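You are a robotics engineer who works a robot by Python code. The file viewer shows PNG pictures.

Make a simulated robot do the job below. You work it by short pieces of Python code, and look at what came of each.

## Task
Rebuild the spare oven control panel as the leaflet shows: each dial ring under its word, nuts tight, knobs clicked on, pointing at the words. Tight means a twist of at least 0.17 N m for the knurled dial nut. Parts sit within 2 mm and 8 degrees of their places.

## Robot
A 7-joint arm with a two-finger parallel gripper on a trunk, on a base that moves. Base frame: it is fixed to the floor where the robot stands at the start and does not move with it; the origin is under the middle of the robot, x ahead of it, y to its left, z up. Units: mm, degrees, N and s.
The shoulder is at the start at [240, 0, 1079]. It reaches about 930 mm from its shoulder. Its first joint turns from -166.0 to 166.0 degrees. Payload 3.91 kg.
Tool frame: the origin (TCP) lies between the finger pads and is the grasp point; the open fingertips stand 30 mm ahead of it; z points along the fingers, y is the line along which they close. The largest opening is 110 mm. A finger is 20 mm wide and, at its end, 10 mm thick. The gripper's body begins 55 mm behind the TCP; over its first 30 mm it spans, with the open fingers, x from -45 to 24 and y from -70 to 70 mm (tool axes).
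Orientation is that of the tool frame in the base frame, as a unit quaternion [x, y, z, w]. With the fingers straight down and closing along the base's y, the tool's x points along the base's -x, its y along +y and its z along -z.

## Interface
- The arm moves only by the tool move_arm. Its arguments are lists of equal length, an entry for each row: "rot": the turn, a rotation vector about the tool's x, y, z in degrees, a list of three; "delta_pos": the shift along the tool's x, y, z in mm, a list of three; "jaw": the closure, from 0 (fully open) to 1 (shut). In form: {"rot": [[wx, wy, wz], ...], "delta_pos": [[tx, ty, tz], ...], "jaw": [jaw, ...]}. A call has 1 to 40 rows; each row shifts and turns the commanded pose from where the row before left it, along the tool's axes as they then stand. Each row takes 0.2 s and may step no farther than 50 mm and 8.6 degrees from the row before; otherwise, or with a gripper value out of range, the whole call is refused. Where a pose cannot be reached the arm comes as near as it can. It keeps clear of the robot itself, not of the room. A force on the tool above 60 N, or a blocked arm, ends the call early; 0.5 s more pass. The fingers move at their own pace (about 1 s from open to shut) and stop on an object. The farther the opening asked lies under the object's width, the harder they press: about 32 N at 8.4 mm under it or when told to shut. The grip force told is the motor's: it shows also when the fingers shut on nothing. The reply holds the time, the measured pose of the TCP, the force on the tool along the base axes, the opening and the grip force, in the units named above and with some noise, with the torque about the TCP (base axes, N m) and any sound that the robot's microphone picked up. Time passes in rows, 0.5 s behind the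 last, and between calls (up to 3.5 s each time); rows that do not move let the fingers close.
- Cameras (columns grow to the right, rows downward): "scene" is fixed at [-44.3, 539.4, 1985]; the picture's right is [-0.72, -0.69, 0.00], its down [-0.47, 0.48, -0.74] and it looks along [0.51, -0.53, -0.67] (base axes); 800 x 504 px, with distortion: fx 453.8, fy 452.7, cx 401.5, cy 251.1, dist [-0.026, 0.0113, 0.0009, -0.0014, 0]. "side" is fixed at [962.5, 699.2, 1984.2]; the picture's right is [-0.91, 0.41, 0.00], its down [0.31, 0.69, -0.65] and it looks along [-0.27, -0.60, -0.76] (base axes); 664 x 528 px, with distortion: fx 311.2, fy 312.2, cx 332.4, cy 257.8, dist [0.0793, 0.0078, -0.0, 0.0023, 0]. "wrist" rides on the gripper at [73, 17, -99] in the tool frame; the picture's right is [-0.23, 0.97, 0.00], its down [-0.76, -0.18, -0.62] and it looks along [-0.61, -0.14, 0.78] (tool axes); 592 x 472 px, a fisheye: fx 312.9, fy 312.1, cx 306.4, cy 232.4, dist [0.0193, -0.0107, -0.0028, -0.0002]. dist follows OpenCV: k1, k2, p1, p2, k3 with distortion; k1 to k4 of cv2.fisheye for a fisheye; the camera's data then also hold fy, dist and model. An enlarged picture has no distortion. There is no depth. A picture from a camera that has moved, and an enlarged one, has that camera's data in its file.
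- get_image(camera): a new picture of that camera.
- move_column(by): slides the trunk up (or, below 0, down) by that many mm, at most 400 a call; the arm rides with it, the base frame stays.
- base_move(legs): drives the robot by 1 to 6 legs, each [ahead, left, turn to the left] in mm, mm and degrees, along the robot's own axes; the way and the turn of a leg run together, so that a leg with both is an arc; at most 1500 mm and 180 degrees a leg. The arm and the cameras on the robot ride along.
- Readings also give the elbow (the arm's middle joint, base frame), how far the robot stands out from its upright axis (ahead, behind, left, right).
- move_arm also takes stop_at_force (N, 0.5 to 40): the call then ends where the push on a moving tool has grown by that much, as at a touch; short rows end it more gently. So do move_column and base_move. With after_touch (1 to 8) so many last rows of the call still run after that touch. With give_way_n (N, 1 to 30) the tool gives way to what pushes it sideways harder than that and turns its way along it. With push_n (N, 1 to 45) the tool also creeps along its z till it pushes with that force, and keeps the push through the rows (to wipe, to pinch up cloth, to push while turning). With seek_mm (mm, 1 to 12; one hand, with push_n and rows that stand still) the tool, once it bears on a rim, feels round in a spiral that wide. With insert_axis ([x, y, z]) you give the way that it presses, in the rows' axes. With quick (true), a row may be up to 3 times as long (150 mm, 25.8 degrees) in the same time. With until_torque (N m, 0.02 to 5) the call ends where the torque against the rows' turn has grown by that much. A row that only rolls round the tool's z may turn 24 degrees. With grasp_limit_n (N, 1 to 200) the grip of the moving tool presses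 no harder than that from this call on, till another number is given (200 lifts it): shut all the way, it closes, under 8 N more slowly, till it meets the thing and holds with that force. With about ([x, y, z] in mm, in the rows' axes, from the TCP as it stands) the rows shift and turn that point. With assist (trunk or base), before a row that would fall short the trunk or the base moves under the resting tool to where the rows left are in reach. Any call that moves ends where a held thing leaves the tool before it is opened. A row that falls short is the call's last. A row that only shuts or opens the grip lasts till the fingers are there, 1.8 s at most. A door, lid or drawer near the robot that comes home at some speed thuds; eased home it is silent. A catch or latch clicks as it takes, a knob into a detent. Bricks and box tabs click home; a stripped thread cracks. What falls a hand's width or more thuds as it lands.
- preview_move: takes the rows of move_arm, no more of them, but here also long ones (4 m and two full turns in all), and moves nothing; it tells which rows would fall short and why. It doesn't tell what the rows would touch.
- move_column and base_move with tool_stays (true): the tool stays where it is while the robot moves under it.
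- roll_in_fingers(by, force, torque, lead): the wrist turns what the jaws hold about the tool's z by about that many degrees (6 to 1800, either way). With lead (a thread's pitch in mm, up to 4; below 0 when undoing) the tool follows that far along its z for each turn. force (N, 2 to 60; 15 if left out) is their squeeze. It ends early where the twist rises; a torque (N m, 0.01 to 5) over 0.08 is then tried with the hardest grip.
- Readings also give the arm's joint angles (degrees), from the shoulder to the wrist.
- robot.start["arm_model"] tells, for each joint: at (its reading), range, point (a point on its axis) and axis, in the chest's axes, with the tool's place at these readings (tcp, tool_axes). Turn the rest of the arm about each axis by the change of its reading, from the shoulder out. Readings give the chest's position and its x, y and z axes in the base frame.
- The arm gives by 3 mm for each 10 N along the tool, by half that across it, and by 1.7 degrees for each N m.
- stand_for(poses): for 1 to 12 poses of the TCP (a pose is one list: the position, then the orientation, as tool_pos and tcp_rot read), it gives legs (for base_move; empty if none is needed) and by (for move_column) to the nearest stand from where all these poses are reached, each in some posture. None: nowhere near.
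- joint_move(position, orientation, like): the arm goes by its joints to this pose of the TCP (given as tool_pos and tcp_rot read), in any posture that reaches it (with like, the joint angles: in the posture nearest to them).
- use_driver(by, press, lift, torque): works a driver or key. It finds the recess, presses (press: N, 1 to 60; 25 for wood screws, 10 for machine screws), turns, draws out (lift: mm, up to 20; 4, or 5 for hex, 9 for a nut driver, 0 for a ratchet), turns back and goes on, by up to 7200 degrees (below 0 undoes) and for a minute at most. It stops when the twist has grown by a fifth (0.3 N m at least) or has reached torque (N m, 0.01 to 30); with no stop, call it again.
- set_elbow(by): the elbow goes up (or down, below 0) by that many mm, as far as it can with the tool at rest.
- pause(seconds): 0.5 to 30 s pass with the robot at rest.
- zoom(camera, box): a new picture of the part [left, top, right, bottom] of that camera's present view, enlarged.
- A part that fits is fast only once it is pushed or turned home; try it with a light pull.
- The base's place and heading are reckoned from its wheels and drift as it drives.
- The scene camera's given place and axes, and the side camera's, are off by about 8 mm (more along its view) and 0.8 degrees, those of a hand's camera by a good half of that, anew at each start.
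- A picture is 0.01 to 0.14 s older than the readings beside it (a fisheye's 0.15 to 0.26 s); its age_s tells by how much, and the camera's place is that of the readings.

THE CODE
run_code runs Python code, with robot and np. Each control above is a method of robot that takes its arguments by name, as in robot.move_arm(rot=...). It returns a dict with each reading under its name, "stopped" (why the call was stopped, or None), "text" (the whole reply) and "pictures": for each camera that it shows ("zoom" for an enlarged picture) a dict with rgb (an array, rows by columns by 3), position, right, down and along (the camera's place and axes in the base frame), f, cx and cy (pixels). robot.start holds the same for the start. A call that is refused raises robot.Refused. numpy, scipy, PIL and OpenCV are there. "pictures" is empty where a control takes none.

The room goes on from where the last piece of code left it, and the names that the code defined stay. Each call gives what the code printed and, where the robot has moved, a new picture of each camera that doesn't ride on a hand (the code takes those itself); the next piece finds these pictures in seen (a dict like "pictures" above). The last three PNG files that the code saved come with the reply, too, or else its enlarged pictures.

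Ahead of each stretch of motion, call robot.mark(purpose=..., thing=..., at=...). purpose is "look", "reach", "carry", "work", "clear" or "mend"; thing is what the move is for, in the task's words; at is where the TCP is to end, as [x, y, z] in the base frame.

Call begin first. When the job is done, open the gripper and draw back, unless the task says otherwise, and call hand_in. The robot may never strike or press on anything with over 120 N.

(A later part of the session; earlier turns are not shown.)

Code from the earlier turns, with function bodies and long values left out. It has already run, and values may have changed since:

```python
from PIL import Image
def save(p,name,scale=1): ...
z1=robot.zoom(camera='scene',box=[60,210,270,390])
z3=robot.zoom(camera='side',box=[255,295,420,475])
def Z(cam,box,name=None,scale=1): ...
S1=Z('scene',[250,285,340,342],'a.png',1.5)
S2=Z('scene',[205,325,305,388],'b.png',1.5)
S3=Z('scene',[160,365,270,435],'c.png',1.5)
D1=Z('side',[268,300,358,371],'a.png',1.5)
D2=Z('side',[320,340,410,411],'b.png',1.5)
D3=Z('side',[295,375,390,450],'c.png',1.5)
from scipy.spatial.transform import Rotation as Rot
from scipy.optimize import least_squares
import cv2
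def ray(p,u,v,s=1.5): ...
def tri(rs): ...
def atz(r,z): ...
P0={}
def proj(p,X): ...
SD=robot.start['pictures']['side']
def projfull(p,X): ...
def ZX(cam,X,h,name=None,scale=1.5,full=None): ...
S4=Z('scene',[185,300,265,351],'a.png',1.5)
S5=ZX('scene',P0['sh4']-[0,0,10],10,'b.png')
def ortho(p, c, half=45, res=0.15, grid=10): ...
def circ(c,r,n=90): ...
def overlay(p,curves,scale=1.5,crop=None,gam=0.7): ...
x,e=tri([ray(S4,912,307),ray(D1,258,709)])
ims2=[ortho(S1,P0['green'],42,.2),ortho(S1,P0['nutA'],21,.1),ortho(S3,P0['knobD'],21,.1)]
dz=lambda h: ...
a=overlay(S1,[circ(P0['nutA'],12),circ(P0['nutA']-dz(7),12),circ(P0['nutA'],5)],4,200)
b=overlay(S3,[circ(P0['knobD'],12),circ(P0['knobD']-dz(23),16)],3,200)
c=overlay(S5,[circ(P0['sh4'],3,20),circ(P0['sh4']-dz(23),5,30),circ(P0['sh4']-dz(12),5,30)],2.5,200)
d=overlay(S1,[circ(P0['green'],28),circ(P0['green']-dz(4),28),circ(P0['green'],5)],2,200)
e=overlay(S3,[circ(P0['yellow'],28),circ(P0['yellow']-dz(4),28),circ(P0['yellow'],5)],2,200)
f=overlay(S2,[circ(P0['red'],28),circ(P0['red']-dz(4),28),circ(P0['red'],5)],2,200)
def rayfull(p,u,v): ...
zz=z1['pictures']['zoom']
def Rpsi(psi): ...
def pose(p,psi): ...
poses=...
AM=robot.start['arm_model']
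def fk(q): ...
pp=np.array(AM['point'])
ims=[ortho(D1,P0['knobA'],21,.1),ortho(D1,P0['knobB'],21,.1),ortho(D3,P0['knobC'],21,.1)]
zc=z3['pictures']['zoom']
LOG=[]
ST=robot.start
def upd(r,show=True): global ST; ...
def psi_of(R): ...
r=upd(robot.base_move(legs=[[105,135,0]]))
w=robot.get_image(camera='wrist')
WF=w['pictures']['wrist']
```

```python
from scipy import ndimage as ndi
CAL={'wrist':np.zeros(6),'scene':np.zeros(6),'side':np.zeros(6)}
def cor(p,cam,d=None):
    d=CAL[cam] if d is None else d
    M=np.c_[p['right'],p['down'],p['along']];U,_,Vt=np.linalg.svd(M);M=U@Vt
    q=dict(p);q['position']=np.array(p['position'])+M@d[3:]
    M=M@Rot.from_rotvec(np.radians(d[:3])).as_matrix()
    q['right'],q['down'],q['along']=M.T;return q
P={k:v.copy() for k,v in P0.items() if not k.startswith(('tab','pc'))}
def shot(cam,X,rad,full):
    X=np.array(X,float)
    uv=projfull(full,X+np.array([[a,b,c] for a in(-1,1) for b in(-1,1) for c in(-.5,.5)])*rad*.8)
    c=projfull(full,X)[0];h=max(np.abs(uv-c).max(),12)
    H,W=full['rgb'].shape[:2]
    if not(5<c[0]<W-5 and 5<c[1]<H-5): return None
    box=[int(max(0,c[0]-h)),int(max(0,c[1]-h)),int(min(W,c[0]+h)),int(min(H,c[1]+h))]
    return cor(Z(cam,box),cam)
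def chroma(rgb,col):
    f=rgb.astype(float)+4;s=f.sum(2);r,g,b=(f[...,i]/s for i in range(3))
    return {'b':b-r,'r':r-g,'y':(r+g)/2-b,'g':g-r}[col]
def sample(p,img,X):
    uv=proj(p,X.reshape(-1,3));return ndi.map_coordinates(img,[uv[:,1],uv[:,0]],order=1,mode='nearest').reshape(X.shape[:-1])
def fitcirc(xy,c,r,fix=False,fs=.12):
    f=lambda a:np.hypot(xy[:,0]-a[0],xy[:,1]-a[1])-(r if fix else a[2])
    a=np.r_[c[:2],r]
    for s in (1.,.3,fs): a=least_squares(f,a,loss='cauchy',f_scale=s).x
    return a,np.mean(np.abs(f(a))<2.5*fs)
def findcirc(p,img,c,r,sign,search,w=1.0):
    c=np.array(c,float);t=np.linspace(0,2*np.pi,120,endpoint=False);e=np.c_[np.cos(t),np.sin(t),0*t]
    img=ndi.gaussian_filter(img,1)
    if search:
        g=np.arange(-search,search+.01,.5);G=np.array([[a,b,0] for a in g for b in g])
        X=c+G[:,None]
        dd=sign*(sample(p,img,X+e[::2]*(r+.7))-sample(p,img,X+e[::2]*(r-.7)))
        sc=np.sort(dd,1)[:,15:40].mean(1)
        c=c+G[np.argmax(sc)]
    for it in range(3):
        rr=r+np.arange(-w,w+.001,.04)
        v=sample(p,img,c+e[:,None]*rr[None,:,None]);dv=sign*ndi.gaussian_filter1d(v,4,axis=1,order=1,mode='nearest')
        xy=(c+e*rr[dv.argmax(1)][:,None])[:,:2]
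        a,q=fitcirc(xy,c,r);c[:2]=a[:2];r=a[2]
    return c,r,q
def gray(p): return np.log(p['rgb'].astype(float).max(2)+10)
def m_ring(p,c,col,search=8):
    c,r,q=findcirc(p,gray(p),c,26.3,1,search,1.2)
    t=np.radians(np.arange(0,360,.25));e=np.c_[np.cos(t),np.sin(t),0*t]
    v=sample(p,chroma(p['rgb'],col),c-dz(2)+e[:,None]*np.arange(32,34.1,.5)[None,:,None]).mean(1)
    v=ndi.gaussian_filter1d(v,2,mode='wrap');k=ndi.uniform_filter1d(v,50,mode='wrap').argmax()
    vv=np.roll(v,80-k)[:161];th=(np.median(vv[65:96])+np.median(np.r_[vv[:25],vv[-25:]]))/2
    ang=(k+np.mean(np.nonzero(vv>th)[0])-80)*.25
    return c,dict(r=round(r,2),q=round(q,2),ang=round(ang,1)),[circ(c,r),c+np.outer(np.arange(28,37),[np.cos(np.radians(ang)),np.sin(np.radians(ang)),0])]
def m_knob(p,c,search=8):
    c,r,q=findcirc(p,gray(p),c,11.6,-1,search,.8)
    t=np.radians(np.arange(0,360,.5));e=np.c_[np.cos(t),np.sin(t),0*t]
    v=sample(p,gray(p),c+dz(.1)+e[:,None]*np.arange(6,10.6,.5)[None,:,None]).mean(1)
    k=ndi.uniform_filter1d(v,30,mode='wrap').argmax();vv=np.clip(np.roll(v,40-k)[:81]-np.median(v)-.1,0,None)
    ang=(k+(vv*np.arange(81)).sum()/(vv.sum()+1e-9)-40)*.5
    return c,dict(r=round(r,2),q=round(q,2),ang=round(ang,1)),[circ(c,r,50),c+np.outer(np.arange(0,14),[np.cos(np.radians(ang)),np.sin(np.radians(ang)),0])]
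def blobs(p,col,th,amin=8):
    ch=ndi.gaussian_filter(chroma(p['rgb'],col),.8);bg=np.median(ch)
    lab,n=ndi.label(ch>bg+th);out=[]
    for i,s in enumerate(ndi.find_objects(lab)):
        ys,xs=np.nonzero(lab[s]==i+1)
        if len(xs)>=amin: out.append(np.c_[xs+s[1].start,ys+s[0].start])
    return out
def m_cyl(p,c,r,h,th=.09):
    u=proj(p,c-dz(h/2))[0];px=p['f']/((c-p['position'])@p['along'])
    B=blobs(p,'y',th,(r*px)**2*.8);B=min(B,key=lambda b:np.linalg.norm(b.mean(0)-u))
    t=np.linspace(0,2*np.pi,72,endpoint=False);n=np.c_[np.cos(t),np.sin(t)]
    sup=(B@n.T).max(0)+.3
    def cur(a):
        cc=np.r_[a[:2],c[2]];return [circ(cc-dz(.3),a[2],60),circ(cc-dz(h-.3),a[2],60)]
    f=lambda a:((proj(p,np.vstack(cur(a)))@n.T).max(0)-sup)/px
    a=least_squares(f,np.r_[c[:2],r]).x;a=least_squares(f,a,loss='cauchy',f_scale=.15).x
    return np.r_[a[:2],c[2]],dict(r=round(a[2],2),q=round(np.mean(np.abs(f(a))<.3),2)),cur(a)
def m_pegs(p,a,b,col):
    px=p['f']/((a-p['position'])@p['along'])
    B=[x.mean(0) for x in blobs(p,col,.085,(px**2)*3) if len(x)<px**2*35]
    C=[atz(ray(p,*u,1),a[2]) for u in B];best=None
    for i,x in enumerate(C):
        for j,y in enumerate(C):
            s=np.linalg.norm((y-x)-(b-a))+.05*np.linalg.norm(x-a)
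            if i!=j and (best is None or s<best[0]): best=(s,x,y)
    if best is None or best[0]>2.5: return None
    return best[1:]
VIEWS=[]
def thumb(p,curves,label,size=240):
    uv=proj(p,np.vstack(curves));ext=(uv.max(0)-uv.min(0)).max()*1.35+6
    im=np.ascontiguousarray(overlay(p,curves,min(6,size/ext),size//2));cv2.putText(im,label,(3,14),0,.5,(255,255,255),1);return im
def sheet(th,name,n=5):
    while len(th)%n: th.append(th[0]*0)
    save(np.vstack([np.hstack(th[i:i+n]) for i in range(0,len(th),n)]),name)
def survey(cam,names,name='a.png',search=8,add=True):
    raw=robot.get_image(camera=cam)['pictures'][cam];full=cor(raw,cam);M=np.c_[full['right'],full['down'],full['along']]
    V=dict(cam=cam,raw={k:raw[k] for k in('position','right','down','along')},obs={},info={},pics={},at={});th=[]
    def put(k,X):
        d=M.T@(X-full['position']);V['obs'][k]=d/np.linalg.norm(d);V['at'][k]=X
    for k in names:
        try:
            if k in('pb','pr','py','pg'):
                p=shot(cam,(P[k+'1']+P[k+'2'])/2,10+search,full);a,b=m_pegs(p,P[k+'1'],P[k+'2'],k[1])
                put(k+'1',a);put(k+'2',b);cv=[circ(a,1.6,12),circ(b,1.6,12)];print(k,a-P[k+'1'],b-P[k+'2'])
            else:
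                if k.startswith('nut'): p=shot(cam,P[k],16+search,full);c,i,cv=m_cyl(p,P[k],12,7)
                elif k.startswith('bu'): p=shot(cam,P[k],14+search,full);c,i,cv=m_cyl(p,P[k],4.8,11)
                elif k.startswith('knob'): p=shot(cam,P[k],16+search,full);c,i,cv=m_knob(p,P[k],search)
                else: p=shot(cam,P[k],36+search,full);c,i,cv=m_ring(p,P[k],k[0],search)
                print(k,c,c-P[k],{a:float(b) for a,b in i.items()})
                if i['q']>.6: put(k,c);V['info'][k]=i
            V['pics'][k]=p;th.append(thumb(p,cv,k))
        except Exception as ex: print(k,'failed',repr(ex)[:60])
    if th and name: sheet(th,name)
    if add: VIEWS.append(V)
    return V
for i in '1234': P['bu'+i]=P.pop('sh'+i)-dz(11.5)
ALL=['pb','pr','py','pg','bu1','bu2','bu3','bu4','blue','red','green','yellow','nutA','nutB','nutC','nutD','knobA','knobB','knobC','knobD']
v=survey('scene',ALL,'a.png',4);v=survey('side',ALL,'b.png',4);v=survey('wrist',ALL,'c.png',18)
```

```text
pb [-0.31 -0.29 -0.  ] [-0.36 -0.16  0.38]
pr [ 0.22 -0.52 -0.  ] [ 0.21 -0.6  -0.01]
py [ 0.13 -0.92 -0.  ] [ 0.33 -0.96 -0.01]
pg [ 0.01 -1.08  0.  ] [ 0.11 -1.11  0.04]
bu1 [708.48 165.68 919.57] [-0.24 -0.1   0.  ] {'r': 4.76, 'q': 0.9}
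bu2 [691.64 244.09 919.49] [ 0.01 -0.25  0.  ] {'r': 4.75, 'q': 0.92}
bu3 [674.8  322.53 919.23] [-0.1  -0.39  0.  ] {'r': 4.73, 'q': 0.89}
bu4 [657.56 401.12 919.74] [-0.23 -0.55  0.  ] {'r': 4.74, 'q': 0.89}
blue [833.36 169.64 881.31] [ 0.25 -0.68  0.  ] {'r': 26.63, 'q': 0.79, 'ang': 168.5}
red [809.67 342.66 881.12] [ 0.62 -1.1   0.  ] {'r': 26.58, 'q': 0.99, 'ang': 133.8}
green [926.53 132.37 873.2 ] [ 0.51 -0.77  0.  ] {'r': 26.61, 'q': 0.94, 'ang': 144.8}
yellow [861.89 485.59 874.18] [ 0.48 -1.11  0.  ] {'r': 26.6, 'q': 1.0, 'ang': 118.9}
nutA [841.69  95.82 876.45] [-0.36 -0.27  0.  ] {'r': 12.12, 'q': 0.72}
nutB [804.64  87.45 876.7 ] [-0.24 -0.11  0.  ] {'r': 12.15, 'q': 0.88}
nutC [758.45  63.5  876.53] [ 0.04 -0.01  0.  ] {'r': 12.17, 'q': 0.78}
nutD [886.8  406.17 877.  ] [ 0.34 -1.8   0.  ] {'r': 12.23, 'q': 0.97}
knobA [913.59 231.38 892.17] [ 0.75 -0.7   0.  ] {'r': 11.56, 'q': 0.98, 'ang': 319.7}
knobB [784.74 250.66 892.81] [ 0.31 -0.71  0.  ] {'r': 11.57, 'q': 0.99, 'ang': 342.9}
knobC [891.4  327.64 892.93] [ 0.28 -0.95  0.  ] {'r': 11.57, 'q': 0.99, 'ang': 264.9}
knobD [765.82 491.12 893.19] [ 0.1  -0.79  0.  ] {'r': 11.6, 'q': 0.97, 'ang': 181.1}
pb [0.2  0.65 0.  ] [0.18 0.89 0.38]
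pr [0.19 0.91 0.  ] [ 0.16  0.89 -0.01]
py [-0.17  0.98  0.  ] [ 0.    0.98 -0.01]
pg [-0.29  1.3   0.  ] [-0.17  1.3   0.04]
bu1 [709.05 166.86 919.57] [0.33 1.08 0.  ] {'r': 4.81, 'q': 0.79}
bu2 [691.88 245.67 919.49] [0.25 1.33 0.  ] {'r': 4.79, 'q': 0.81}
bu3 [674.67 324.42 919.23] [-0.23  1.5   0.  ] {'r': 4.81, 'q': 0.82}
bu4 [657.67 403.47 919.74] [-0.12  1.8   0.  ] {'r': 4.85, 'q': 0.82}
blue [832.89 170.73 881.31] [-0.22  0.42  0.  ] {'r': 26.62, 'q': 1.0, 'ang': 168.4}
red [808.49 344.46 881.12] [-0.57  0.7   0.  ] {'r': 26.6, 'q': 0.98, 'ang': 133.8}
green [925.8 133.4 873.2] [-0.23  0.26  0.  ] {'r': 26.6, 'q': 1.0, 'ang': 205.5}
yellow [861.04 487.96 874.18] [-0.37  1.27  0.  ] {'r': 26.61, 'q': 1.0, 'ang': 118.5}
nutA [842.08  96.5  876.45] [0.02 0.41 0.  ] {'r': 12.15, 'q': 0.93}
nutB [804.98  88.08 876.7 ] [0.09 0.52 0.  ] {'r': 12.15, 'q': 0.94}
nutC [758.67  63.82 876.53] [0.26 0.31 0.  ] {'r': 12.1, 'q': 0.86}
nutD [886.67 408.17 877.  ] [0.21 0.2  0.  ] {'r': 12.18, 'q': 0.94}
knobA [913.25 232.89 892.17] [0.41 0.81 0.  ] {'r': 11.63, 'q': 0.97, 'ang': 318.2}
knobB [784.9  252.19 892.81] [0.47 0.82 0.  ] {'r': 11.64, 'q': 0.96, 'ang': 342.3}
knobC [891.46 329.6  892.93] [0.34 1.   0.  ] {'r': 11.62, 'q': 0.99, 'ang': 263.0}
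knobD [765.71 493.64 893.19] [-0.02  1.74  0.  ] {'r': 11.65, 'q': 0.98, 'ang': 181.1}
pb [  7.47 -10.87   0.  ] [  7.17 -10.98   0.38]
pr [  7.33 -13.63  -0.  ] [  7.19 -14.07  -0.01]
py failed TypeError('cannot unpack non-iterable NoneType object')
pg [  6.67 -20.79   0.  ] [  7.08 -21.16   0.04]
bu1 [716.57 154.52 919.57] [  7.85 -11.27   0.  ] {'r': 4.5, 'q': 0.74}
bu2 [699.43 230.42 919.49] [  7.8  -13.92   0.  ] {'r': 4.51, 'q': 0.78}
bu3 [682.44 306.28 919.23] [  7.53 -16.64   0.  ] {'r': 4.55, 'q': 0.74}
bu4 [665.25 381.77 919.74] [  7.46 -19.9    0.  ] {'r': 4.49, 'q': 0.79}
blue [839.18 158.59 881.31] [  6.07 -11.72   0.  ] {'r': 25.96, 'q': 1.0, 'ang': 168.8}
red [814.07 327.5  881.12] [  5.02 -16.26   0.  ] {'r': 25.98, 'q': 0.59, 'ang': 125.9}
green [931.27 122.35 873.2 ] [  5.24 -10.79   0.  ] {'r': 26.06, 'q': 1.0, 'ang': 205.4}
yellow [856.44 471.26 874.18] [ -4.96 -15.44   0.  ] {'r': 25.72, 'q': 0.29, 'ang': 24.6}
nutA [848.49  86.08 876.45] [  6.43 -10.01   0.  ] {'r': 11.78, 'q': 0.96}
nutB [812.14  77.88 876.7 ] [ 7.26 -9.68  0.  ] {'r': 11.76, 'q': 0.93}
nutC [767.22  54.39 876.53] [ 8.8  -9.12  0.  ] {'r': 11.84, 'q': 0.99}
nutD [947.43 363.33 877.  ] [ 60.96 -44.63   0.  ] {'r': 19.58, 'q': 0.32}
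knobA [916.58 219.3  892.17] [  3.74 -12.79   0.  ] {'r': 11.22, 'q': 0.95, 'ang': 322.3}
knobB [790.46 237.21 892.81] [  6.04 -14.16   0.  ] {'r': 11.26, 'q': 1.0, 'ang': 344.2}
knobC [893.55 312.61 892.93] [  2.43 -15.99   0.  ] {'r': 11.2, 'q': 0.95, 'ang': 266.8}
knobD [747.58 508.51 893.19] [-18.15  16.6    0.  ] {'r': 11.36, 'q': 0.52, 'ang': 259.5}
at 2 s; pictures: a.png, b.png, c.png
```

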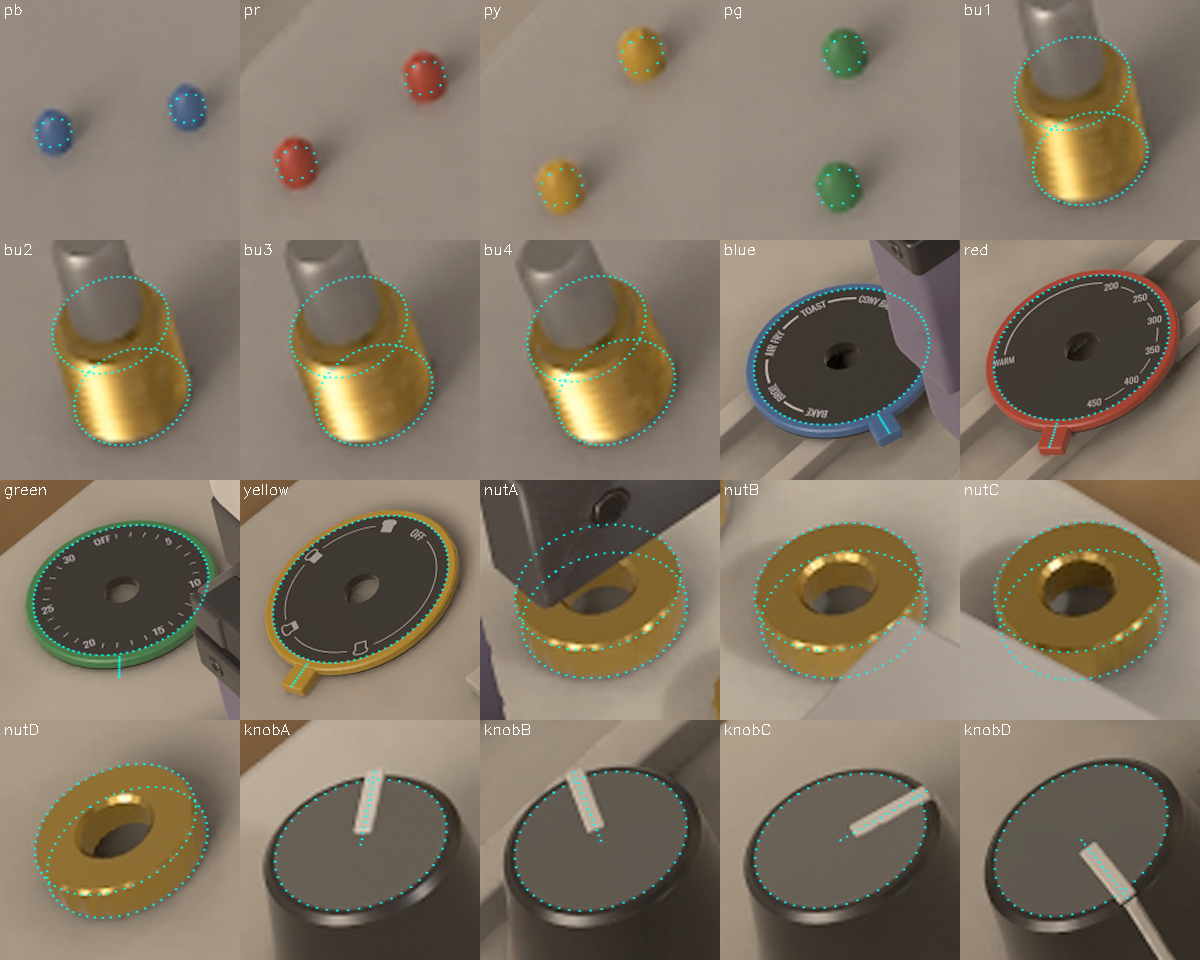

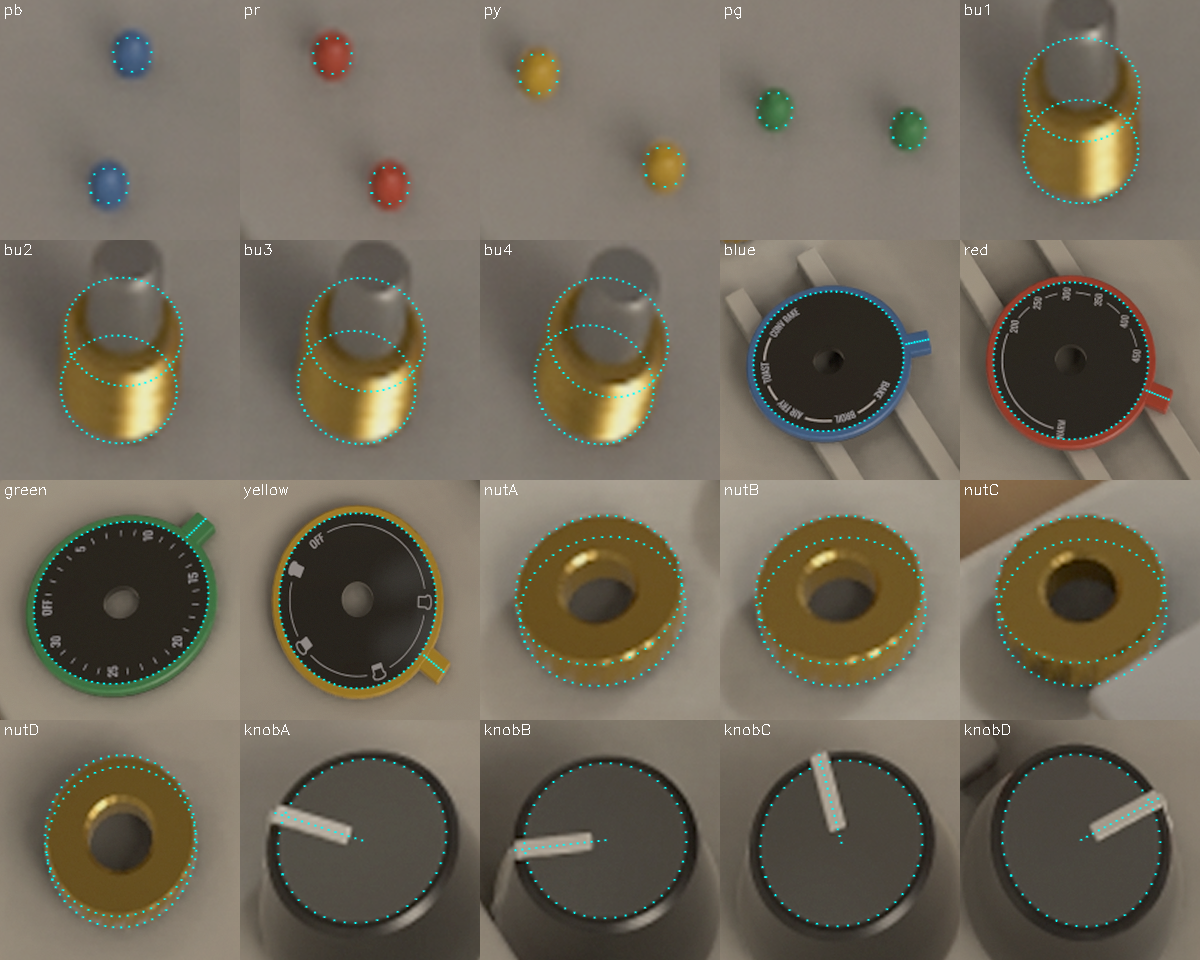

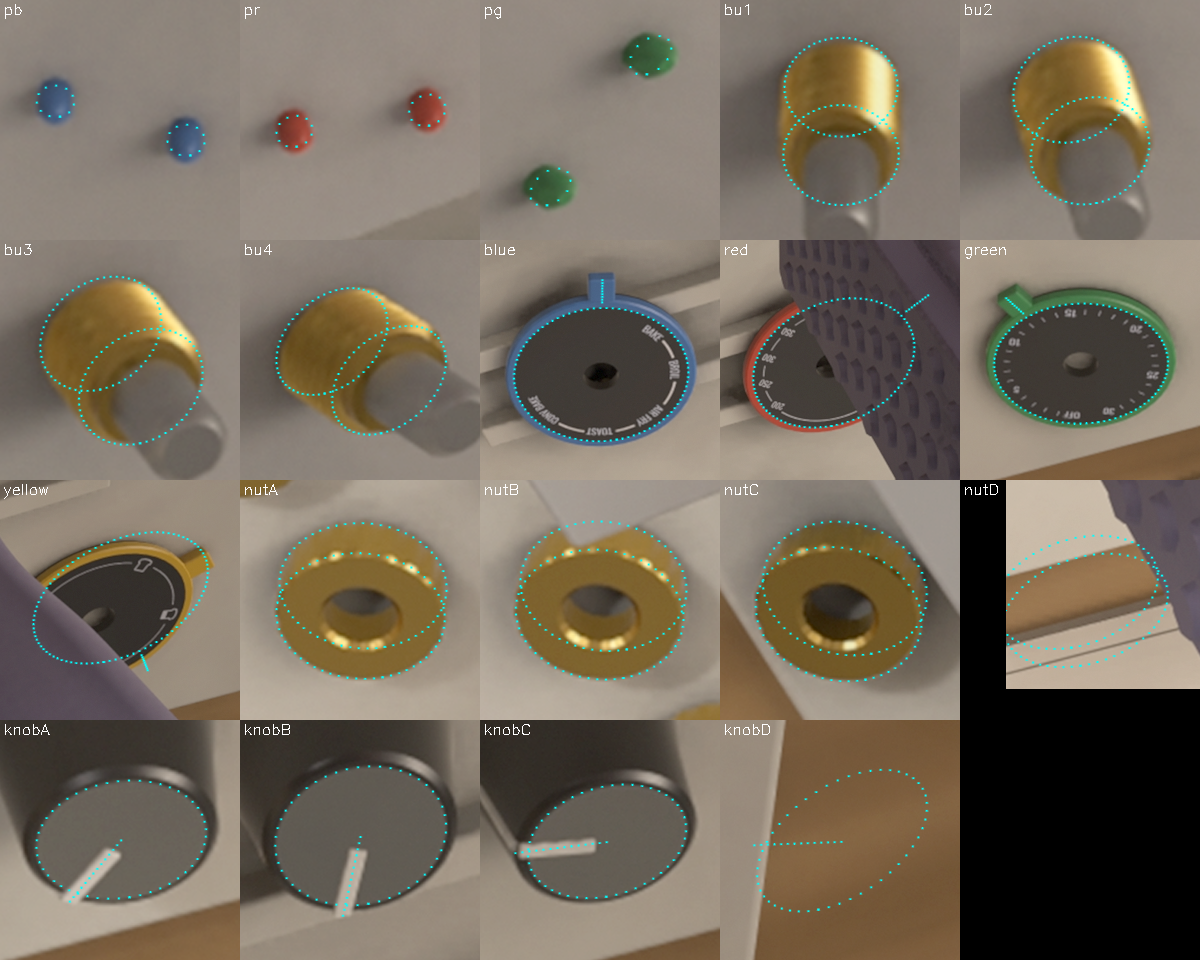

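```python
EXTRA=[]
GROUPS=[['pb1','pb2','pr1','pr2','py1','py2','pg1','pg2'],['bu1','bu2','bu3','bu4'],['blue','red'],['green','yellow'],['nutA','nutB','nutC','nutD'],['knobA','knobB','knobC','knobD']]
KEYS=[k for g in GROUPS for k in g]
def bundle(show=True):
    wv=[i for i,V in enumerate(VIEWS) if V['cam']=='wrist'];n=len(KEYS);ix={k:i for i,k in enumerate(KEYS)}
    x0=np.r_[CAL['wrist'],CAL['scene'],CAL['side'],np.ravel([P[k] for k in KEYS]),np.ravel([VIEWS[i].get('nz',np.zeros(6)) for i in wv])]
    pre=[]
    for V in VIEWS:
        ks=[k for k in V['obs'] if k in ix];q=cor(V['raw'],V['cam'],np.zeros(6))
        pre.append((ks,[ix[k] for k in ks],np.array([V['obs'][k] for k in ks]).reshape(-1,3),np.array([.3 if k[:2]=='bu' else .15 if k[:2] in('nu','kn') else .1 for k in ks]),q['position'],np.c_[q['right'],q['down'],q['along']]))
    def f(x,det=False):
        C=dict(wrist=x[:6],scene=x[6:12],side=x[12:18]);X=x[18:18+3*n].reshape(n,3);N=x[18+3*n:].reshape(-1,6)
        res=[x[:3]/.5,x[3:6]/4,x[6:9]/.8,x[9:12]/12,x[12:15]/.8,x[15:18]/12,(N/np.array([.1]*3+[.25]*3)).ravel()]
        for i,V in enumerate(VIEWS):
            ks,id_,D,sg,o,M=pre[i]
            if not ks: continue
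            d=C[V['cam']]+(N[wv.index(i)] if i in wv else 0)
            Y=(X[id_]-(o+M@d[3:]))@(M@Rot.from_rotvec(np.radians(d[:3])).as_matrix())
            e=np.cross(Y,D);res.append((e/sg[:,None]).ravel())
            if det:
                en=np.linalg.norm(e,axis=1);print(i,V['cam'],len(ks),'rms %.2f max %.2f %s'%(np.sqrt((en**2).mean()),en.max(),ks[en.argmax()]),N[wv.index(i)] if i in wv else '')
        for g in GROUPS:
            z=X[[ix[k] for k in g],2];res.append((z-z.mean())/.25)
        for fn in EXTRA: res.append(np.ravel(fn(C,{k:X[ix[k]] for k in KEYS})))
        return np.concatenate(res)
    s=least_squares(f,x0,method='lm');s=least_squares(f,s.x,loss='soft_l1',f_scale=2,max_nfev=30);x=s.x
    sd=np.sqrt(np.diag(np.linalg.inv(s.jac.T@s.jac)))
    CAL.update(wrist=x[:6],scene=x[6:12],side=x[12:18])
    for k in KEYS: P[k]=x[18+3*ix[k]:21+3*ix[k]].copy()
    for j,i in enumerate(wv): VIEWS[i]['nz']=x[18+3*n+6*j:24+3*n+6*j]
    f(x,True);print(CAL,'sd',sd[:6])
    if show:
        for k in KEYS[8:]: print(k,P[k],sd[18+3*ix[k]:21+3*ix[k]])
bundle()
F110a=Z('wrist',[140,195,230,285],'a.png',1.5);F110b=Z('wrist',[400,145,490,235],'b.png',1.5);F110st=ST
tip=np.array(ST['tool_pos'])
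G2=ZX('side',tip,32);G3=ZX('scene',tip,32)
save(np.hstack([G2['rgb'][:506],G3['rgb']]),'c.png',1.0)
```

```text
0 scene 24 rms 0.04 max 0.11 nutA 
1 side 24 rms 0.03 max 0.08 nutD 
2 wrist 18 rms 0.04 max 0.08 bu4 [ 0.02  0.    0.    0.   -0.   -0.  ]
{'wrist': array([ 0.45,  0.09,  0.09,  0.07, -0.81, -0.92]), 'scene': array([ 0.11,  0.11, -0.4 , -1.45, -2.31,  0.74]), 'side': array([-0.11, -0.47, -0.  , -8.72,  2.75,  1.76])} sd [0.14 0.25 0.28 3.7  3.72 3.85]
bu1 [723.48 153.85 899.35] [4.42 4.18 6.09]
bu2 [705.69 233.84 899.33] [4.29 3.97 6.09]
bu3 [687.88 313.84 899.32] [4.22 3.91 6.09]
bu4 [670.14 393.87 899.34] [4.21 4.   6.09]
blue [849.39 158.61 861.59] [5.12 4.5  6.4 ]
red [823.75 334.93 861.62] [4.94 4.25 6.4 ]
green [943.93 121.09 853.71] [5.79 4.92 6.49]
yellow [876.21 480.5  853.7 ] [5.41 4.74 6.49]
nutA [859.07  82.94 856.  ] [5.26 4.8  6.45]
nutB [821.48  74.22 856.08] [5.05 4.74 6.45]
nutC [774.64  49.57 856.01] [4.82 4.74 6.45]
nutD [902.61 399.58 856.06] [5.49 4.59 6.46]
knobA [930.5  221.91 872.42] [5.62 4.62 6.33]
knobB [800.09 240.84 872.37] [4.77 4.19 6.32]
knobC [907.82 319.77 872.43] [5.47 4.5  6.33]
knobD [779.27 485.82 872.4 ] [4.84 4.51 6.32]
at 2 s; pictures: a.png, b.png, c.png
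```

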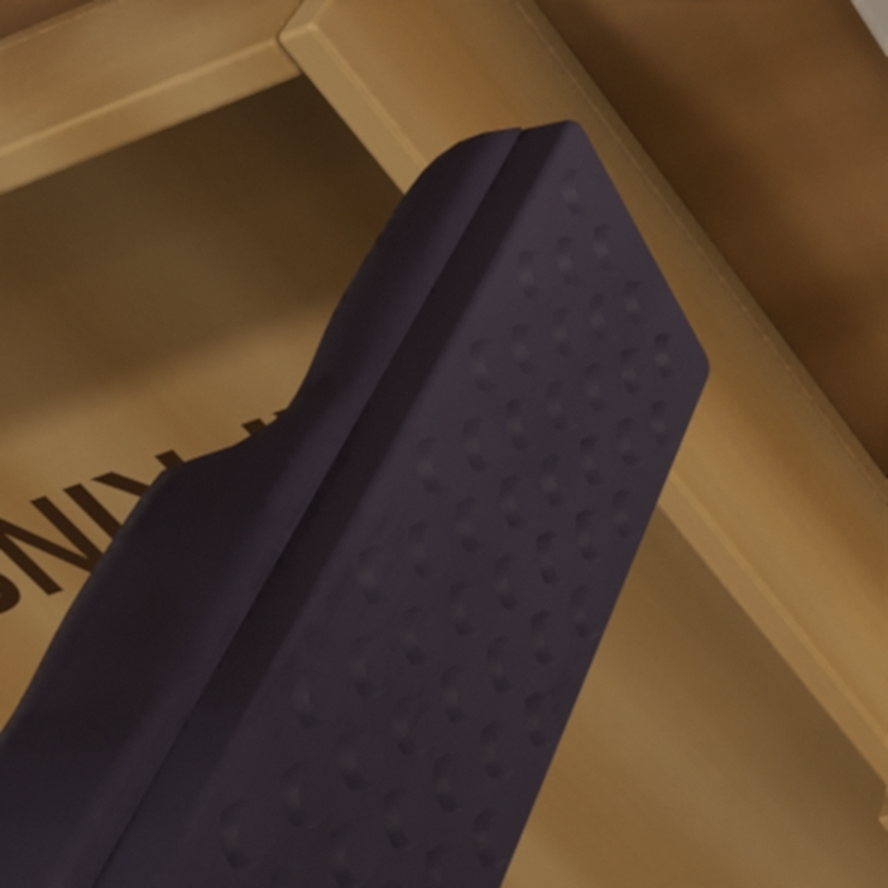

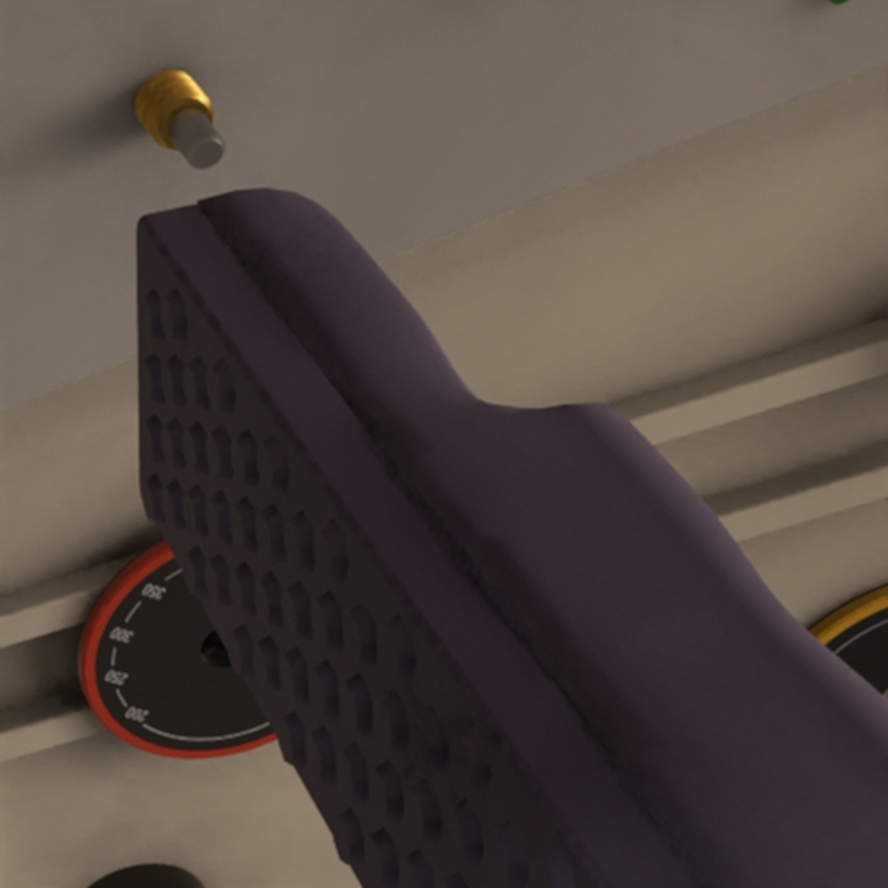

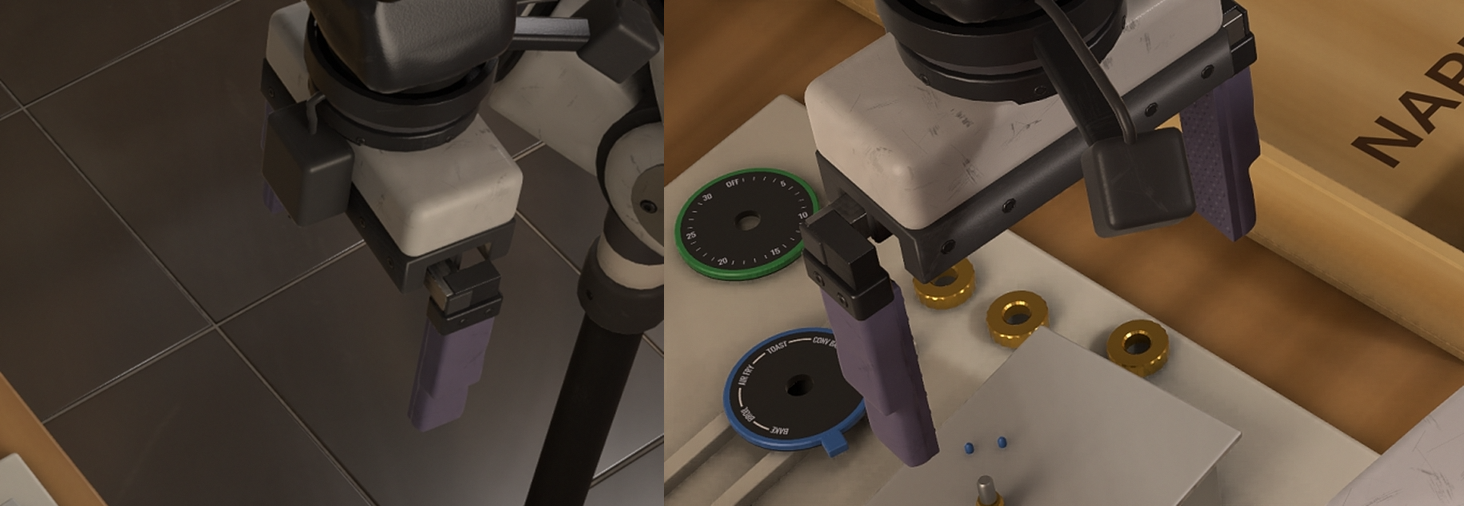

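```python
def totool(st,X): return Rot.from_quat(st['tcp_rot']).inv().apply(np.array(X)-st['tool_pos'])
for p,uv in ((F110a,(576,119)),(F110a,(712,366)),(F110b,(137,218)),(F110b,(140,495))):
    print(totool(ST,atz(ray(cor(p,'wrist'),*uv),ST['tool_pos'][2]-30)))
CP=np.array(ST['tool_pos'],float);CPSI=180.25;CW=110.
def jaw(w): return float(np.clip(1-w/110.,0,1))
def plan(wps,v=40,wv=8.3,blend=25):
    # wps: list of (pos, psi, width); corners are rounded, speed eases in and out
    K=np.array([np.r_[CP,CPSI,CW]]+[np.r_[p,a,w] for p,a,w in wps],float)
    pts=[K[0]]
    for i in range(1,len(K)-1):
        la,lb=(np.linalg.norm((K[j]-K[i])[:3])+1e-6 for j in(i-1,i+1))
        a=K[i]+(K[i-1]-K[i])*min(.49,blend/la);b=K[i]+(K[i+1]-K[i])*min(.49,blend/lb)
        pts+=[(1-t)**2*a+2*t*(1-t)*K[i]+t*t*b for t in np.linspace(0,1,12)]
    pts=np.array(pts+[K[-1]]);d=np.diff(pts,axis=0)
    c=np.r_[0,np.cumsum(np.maximum(np.linalg.norm(d[:,:3],axis=1)/v,np.abs(d[:,3])/wv)+1e-6)]
    n=1
    while True:
        sp=np.minimum(1,np.minimum(np.arange(1,n+1)*.45,np.arange(n,0,-1)*.35))
        if sp.sum()>=c[-1]: break
        n+=1
    s=np.r_[0,np.cumsum(sp)]/sp.sum()*c[-1]
    Q=np.array([np.interp(s,c,pts[:,j]) for j in range(5)]).T
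    rows=dict(rot=[[0.,0.,float(Q[i,3]-Q[i+1,3])] for i in range(n)],delta_pos=[Rpsi(Q[i,3]).inv().apply(Q[i+1,:3]-Q[i,:3]).tolist() for i in range(n)],jaw=[jaw(w) for w in Q[1:,4]])
    return rows,Q
def sync():
    global CP,CPSI
    CP=np.array(ST['tool_pos'],float);CPSI+=(psi_of(Rot.from_quat(ST['tcp_rot']))-CPSI+180)%360-180
def go(wps,v=40,wv=8.3,blend=25,hold=0,check=True,**kw):
    global CP,CPSI,CW
    rows,Q=plan(wps,v,wv,blend)
    for i in range(hold): rows['rot'].append([0,0,0]);rows['delta_pos'].append([0,0,0]);rows['jaw'].append(rows['jaw'][-1])
    r=upd(robot.move_arm(**rows,**kw))
    CP,CPSI,CW=Q[-1,:3].copy(),Q[-1,3],Q[-1,4]
    print('rows',len(rows['jaw']),'err',np.array(r['tool_pos'])-CP,'stopped',r['stopped'])
    if r['stopped']: sync()
    return r
wp=[(np.r_[P['blue'][:2],950],168.5,72)]
print(robot.preview_move(**plan(wp)[0])['text'])
go(wp)
v=survey('wrist',['blue','red','green','nutA','nutB','nutC','knobA','knobB','knobC','knobD'],'a.png',8)
save(robot.get_image(camera='wrist')['pictures']['wrist'],'b.png',1.5)
```

```text
[  6.48 -55.83  30.  ]
[-12.44 -55.74  30.  ]
[ 6.63 53.37 30.  ]
[-12.18  53.41  30.  ]
every row is in reach
clock: 4.6
tool_pos: [849.3, 160.5, 951.1]
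tcp_rot: [0.098, 0.995, 0.001, 0.0]
force: [-0.1, 0.0, 0.1]
ft_torque: [-0.02, 0.02, -0.01]
grip_width: 73.1
grip_force: 0.0
joint angles: [48.4, 96.8, -84.3, 101.4, -82.2, 94.1, -114.8]
elbow: [606.3, -109.3, 1127.5]
joints allow a turn about the tool's z of: [290.0, -50.0]
robot x, y, heading: [105.7, 134.1, 0.3]
chest position: [244.8, 133.6, 1079.3]
psi 168.75 zaxis [0.01 0.11]
rows 11 err [-0.09  1.89  1.1 ] stopped None
blue [849.65 156.37 861.59] [ 0.26 -2.24  0.  ] {'r': 27.09, 'q': 1.0, 'ang': 168.9}
red [823.62 332.88 861.62] [-0.13 -2.05  0.  ] {'r': 26.89, 'q': 0.99, 'ang': 134.2}
green [944.69 118.61 853.71] [ 0.76 -2.47  0.  ] {'r': 27.2, 'q': 1.0, 'ang': 205.0}
nutA [859.25  80.51 856.  ] [ 0.19 -2.43  0.  ] {'r': 12.43, 'q': 0.76}
nutB [821.64  71.87 856.08] [ 0.16 -2.35  0.  ] {'r': 12.44, 'q': 0.96}
nutC [776.63  16.91 856.01] [  1.99 -32.66   0.  ] {'r': 37.89, 'q': 0.08}
knobA [931.15 220.35 872.42] [ 0.65 -1.56  0.  ] {'r': 11.49, 'q': 0.57, 'ang': 150.5}
knobB [800.14 238.75 872.37] [ 0.06 -2.09  0.  ] {'r': 11.84, 'q': 0.98, 'ang': 343.5}
knobC [908.31 318.19 872.43] [ 0.49 -1.58  0.  ] {'r': 11.86, 'q': 0.96, 'ang': 264.9}
knobD failed TypeError("'NoneType' object is not subscriptable")
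at 5 s; pictures: scene, side, a.png, b.png
```

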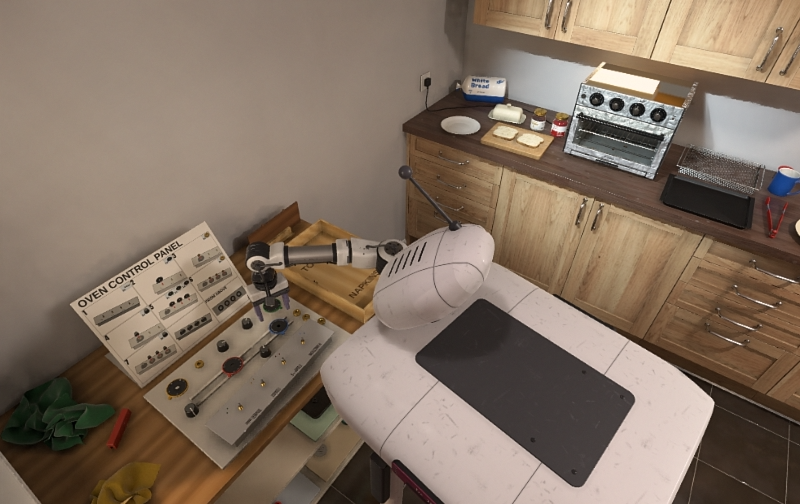

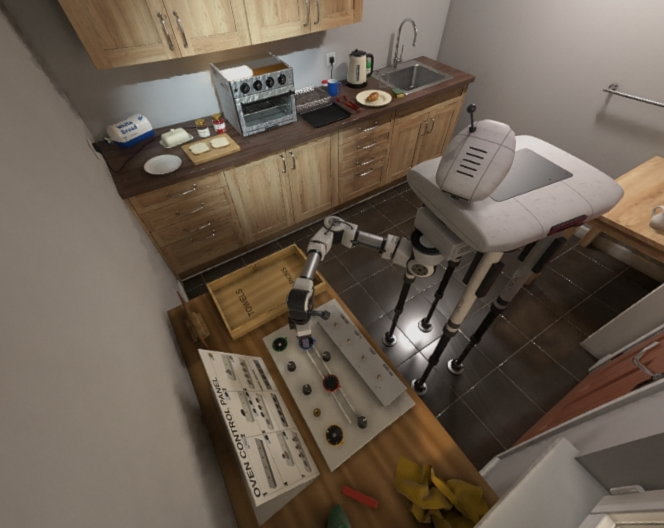

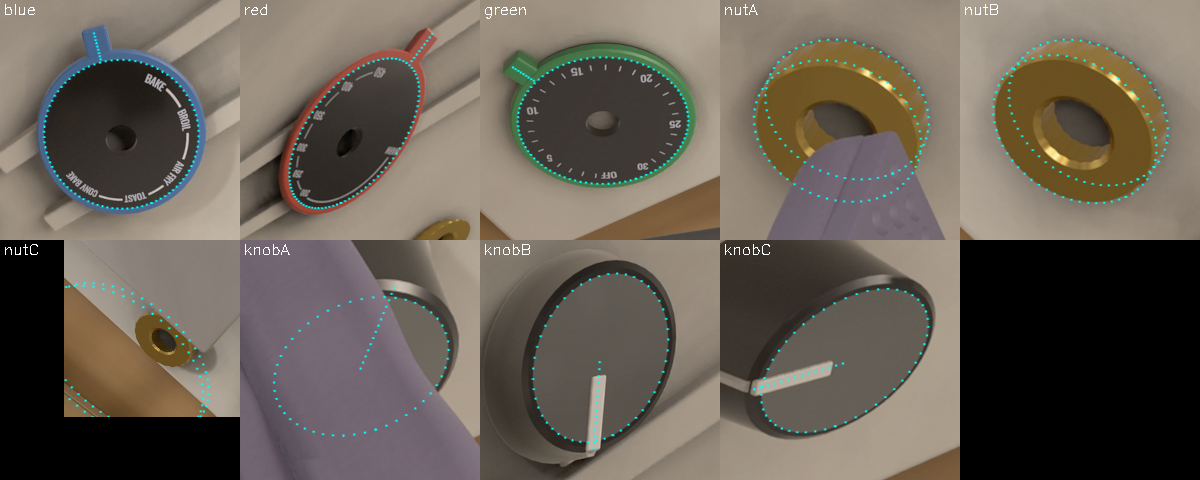

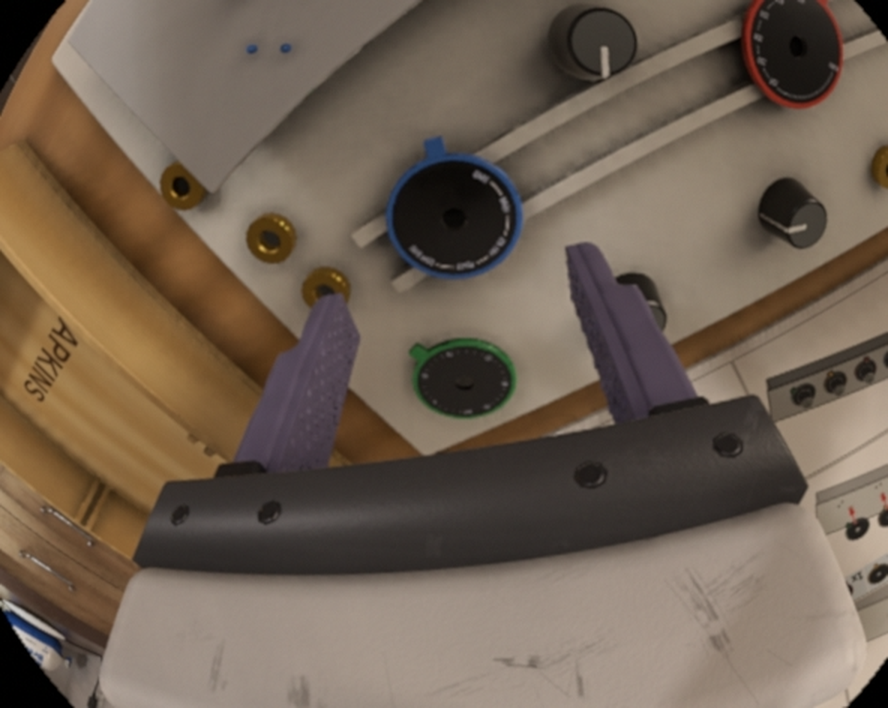

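```python
del VIEWS[-1]['obs']['nutA']
v2=survey('wrist',['pb'],None,4,add=False);VIEWS[-1]['obs'].update(v2['obs'])
F73a=Z('wrist',[180,180,270,270],'a.png',1.5);F73b=Z('wrist',[355,145,445,235],'b.png',1.5);F73st=ST
bundle(False);print(P['blue'])
```

```text
pb [-0.03 -2.2   0.  ] [-0.07 -2.23  0.01]
0 scene 24 rms 0.04 max 0.11 nutA 
1 side 24 rms 0.03 max 0.07 nutD 
2 wrist 18 rms 0.04 max 0.08 bu4 [-0.06  0.01  0.01 -0.03  0.01 -0.01]
3 wrist 8 rms 0.06 max 0.11 knobC [ 0.09 -0.02  0.    0.03 -0.02 -0.  ]
{'wrist': array([ 0.54, -0.15,  0.3 , -0.53, -1.83, -2.09]), 'scene': array([ 0.13,  0.36, -0.23, -4.07, -0.81,  0.97]), 'side': array([-0.11, -0.35,  0.25, -8.61,  0.78,  5.13])} sd [0.11 0.13 0.16 3.1  3.53 3.6 ]
[846.87 156.27 862.38]
at 5 s; pictures: a.png, b.png
```

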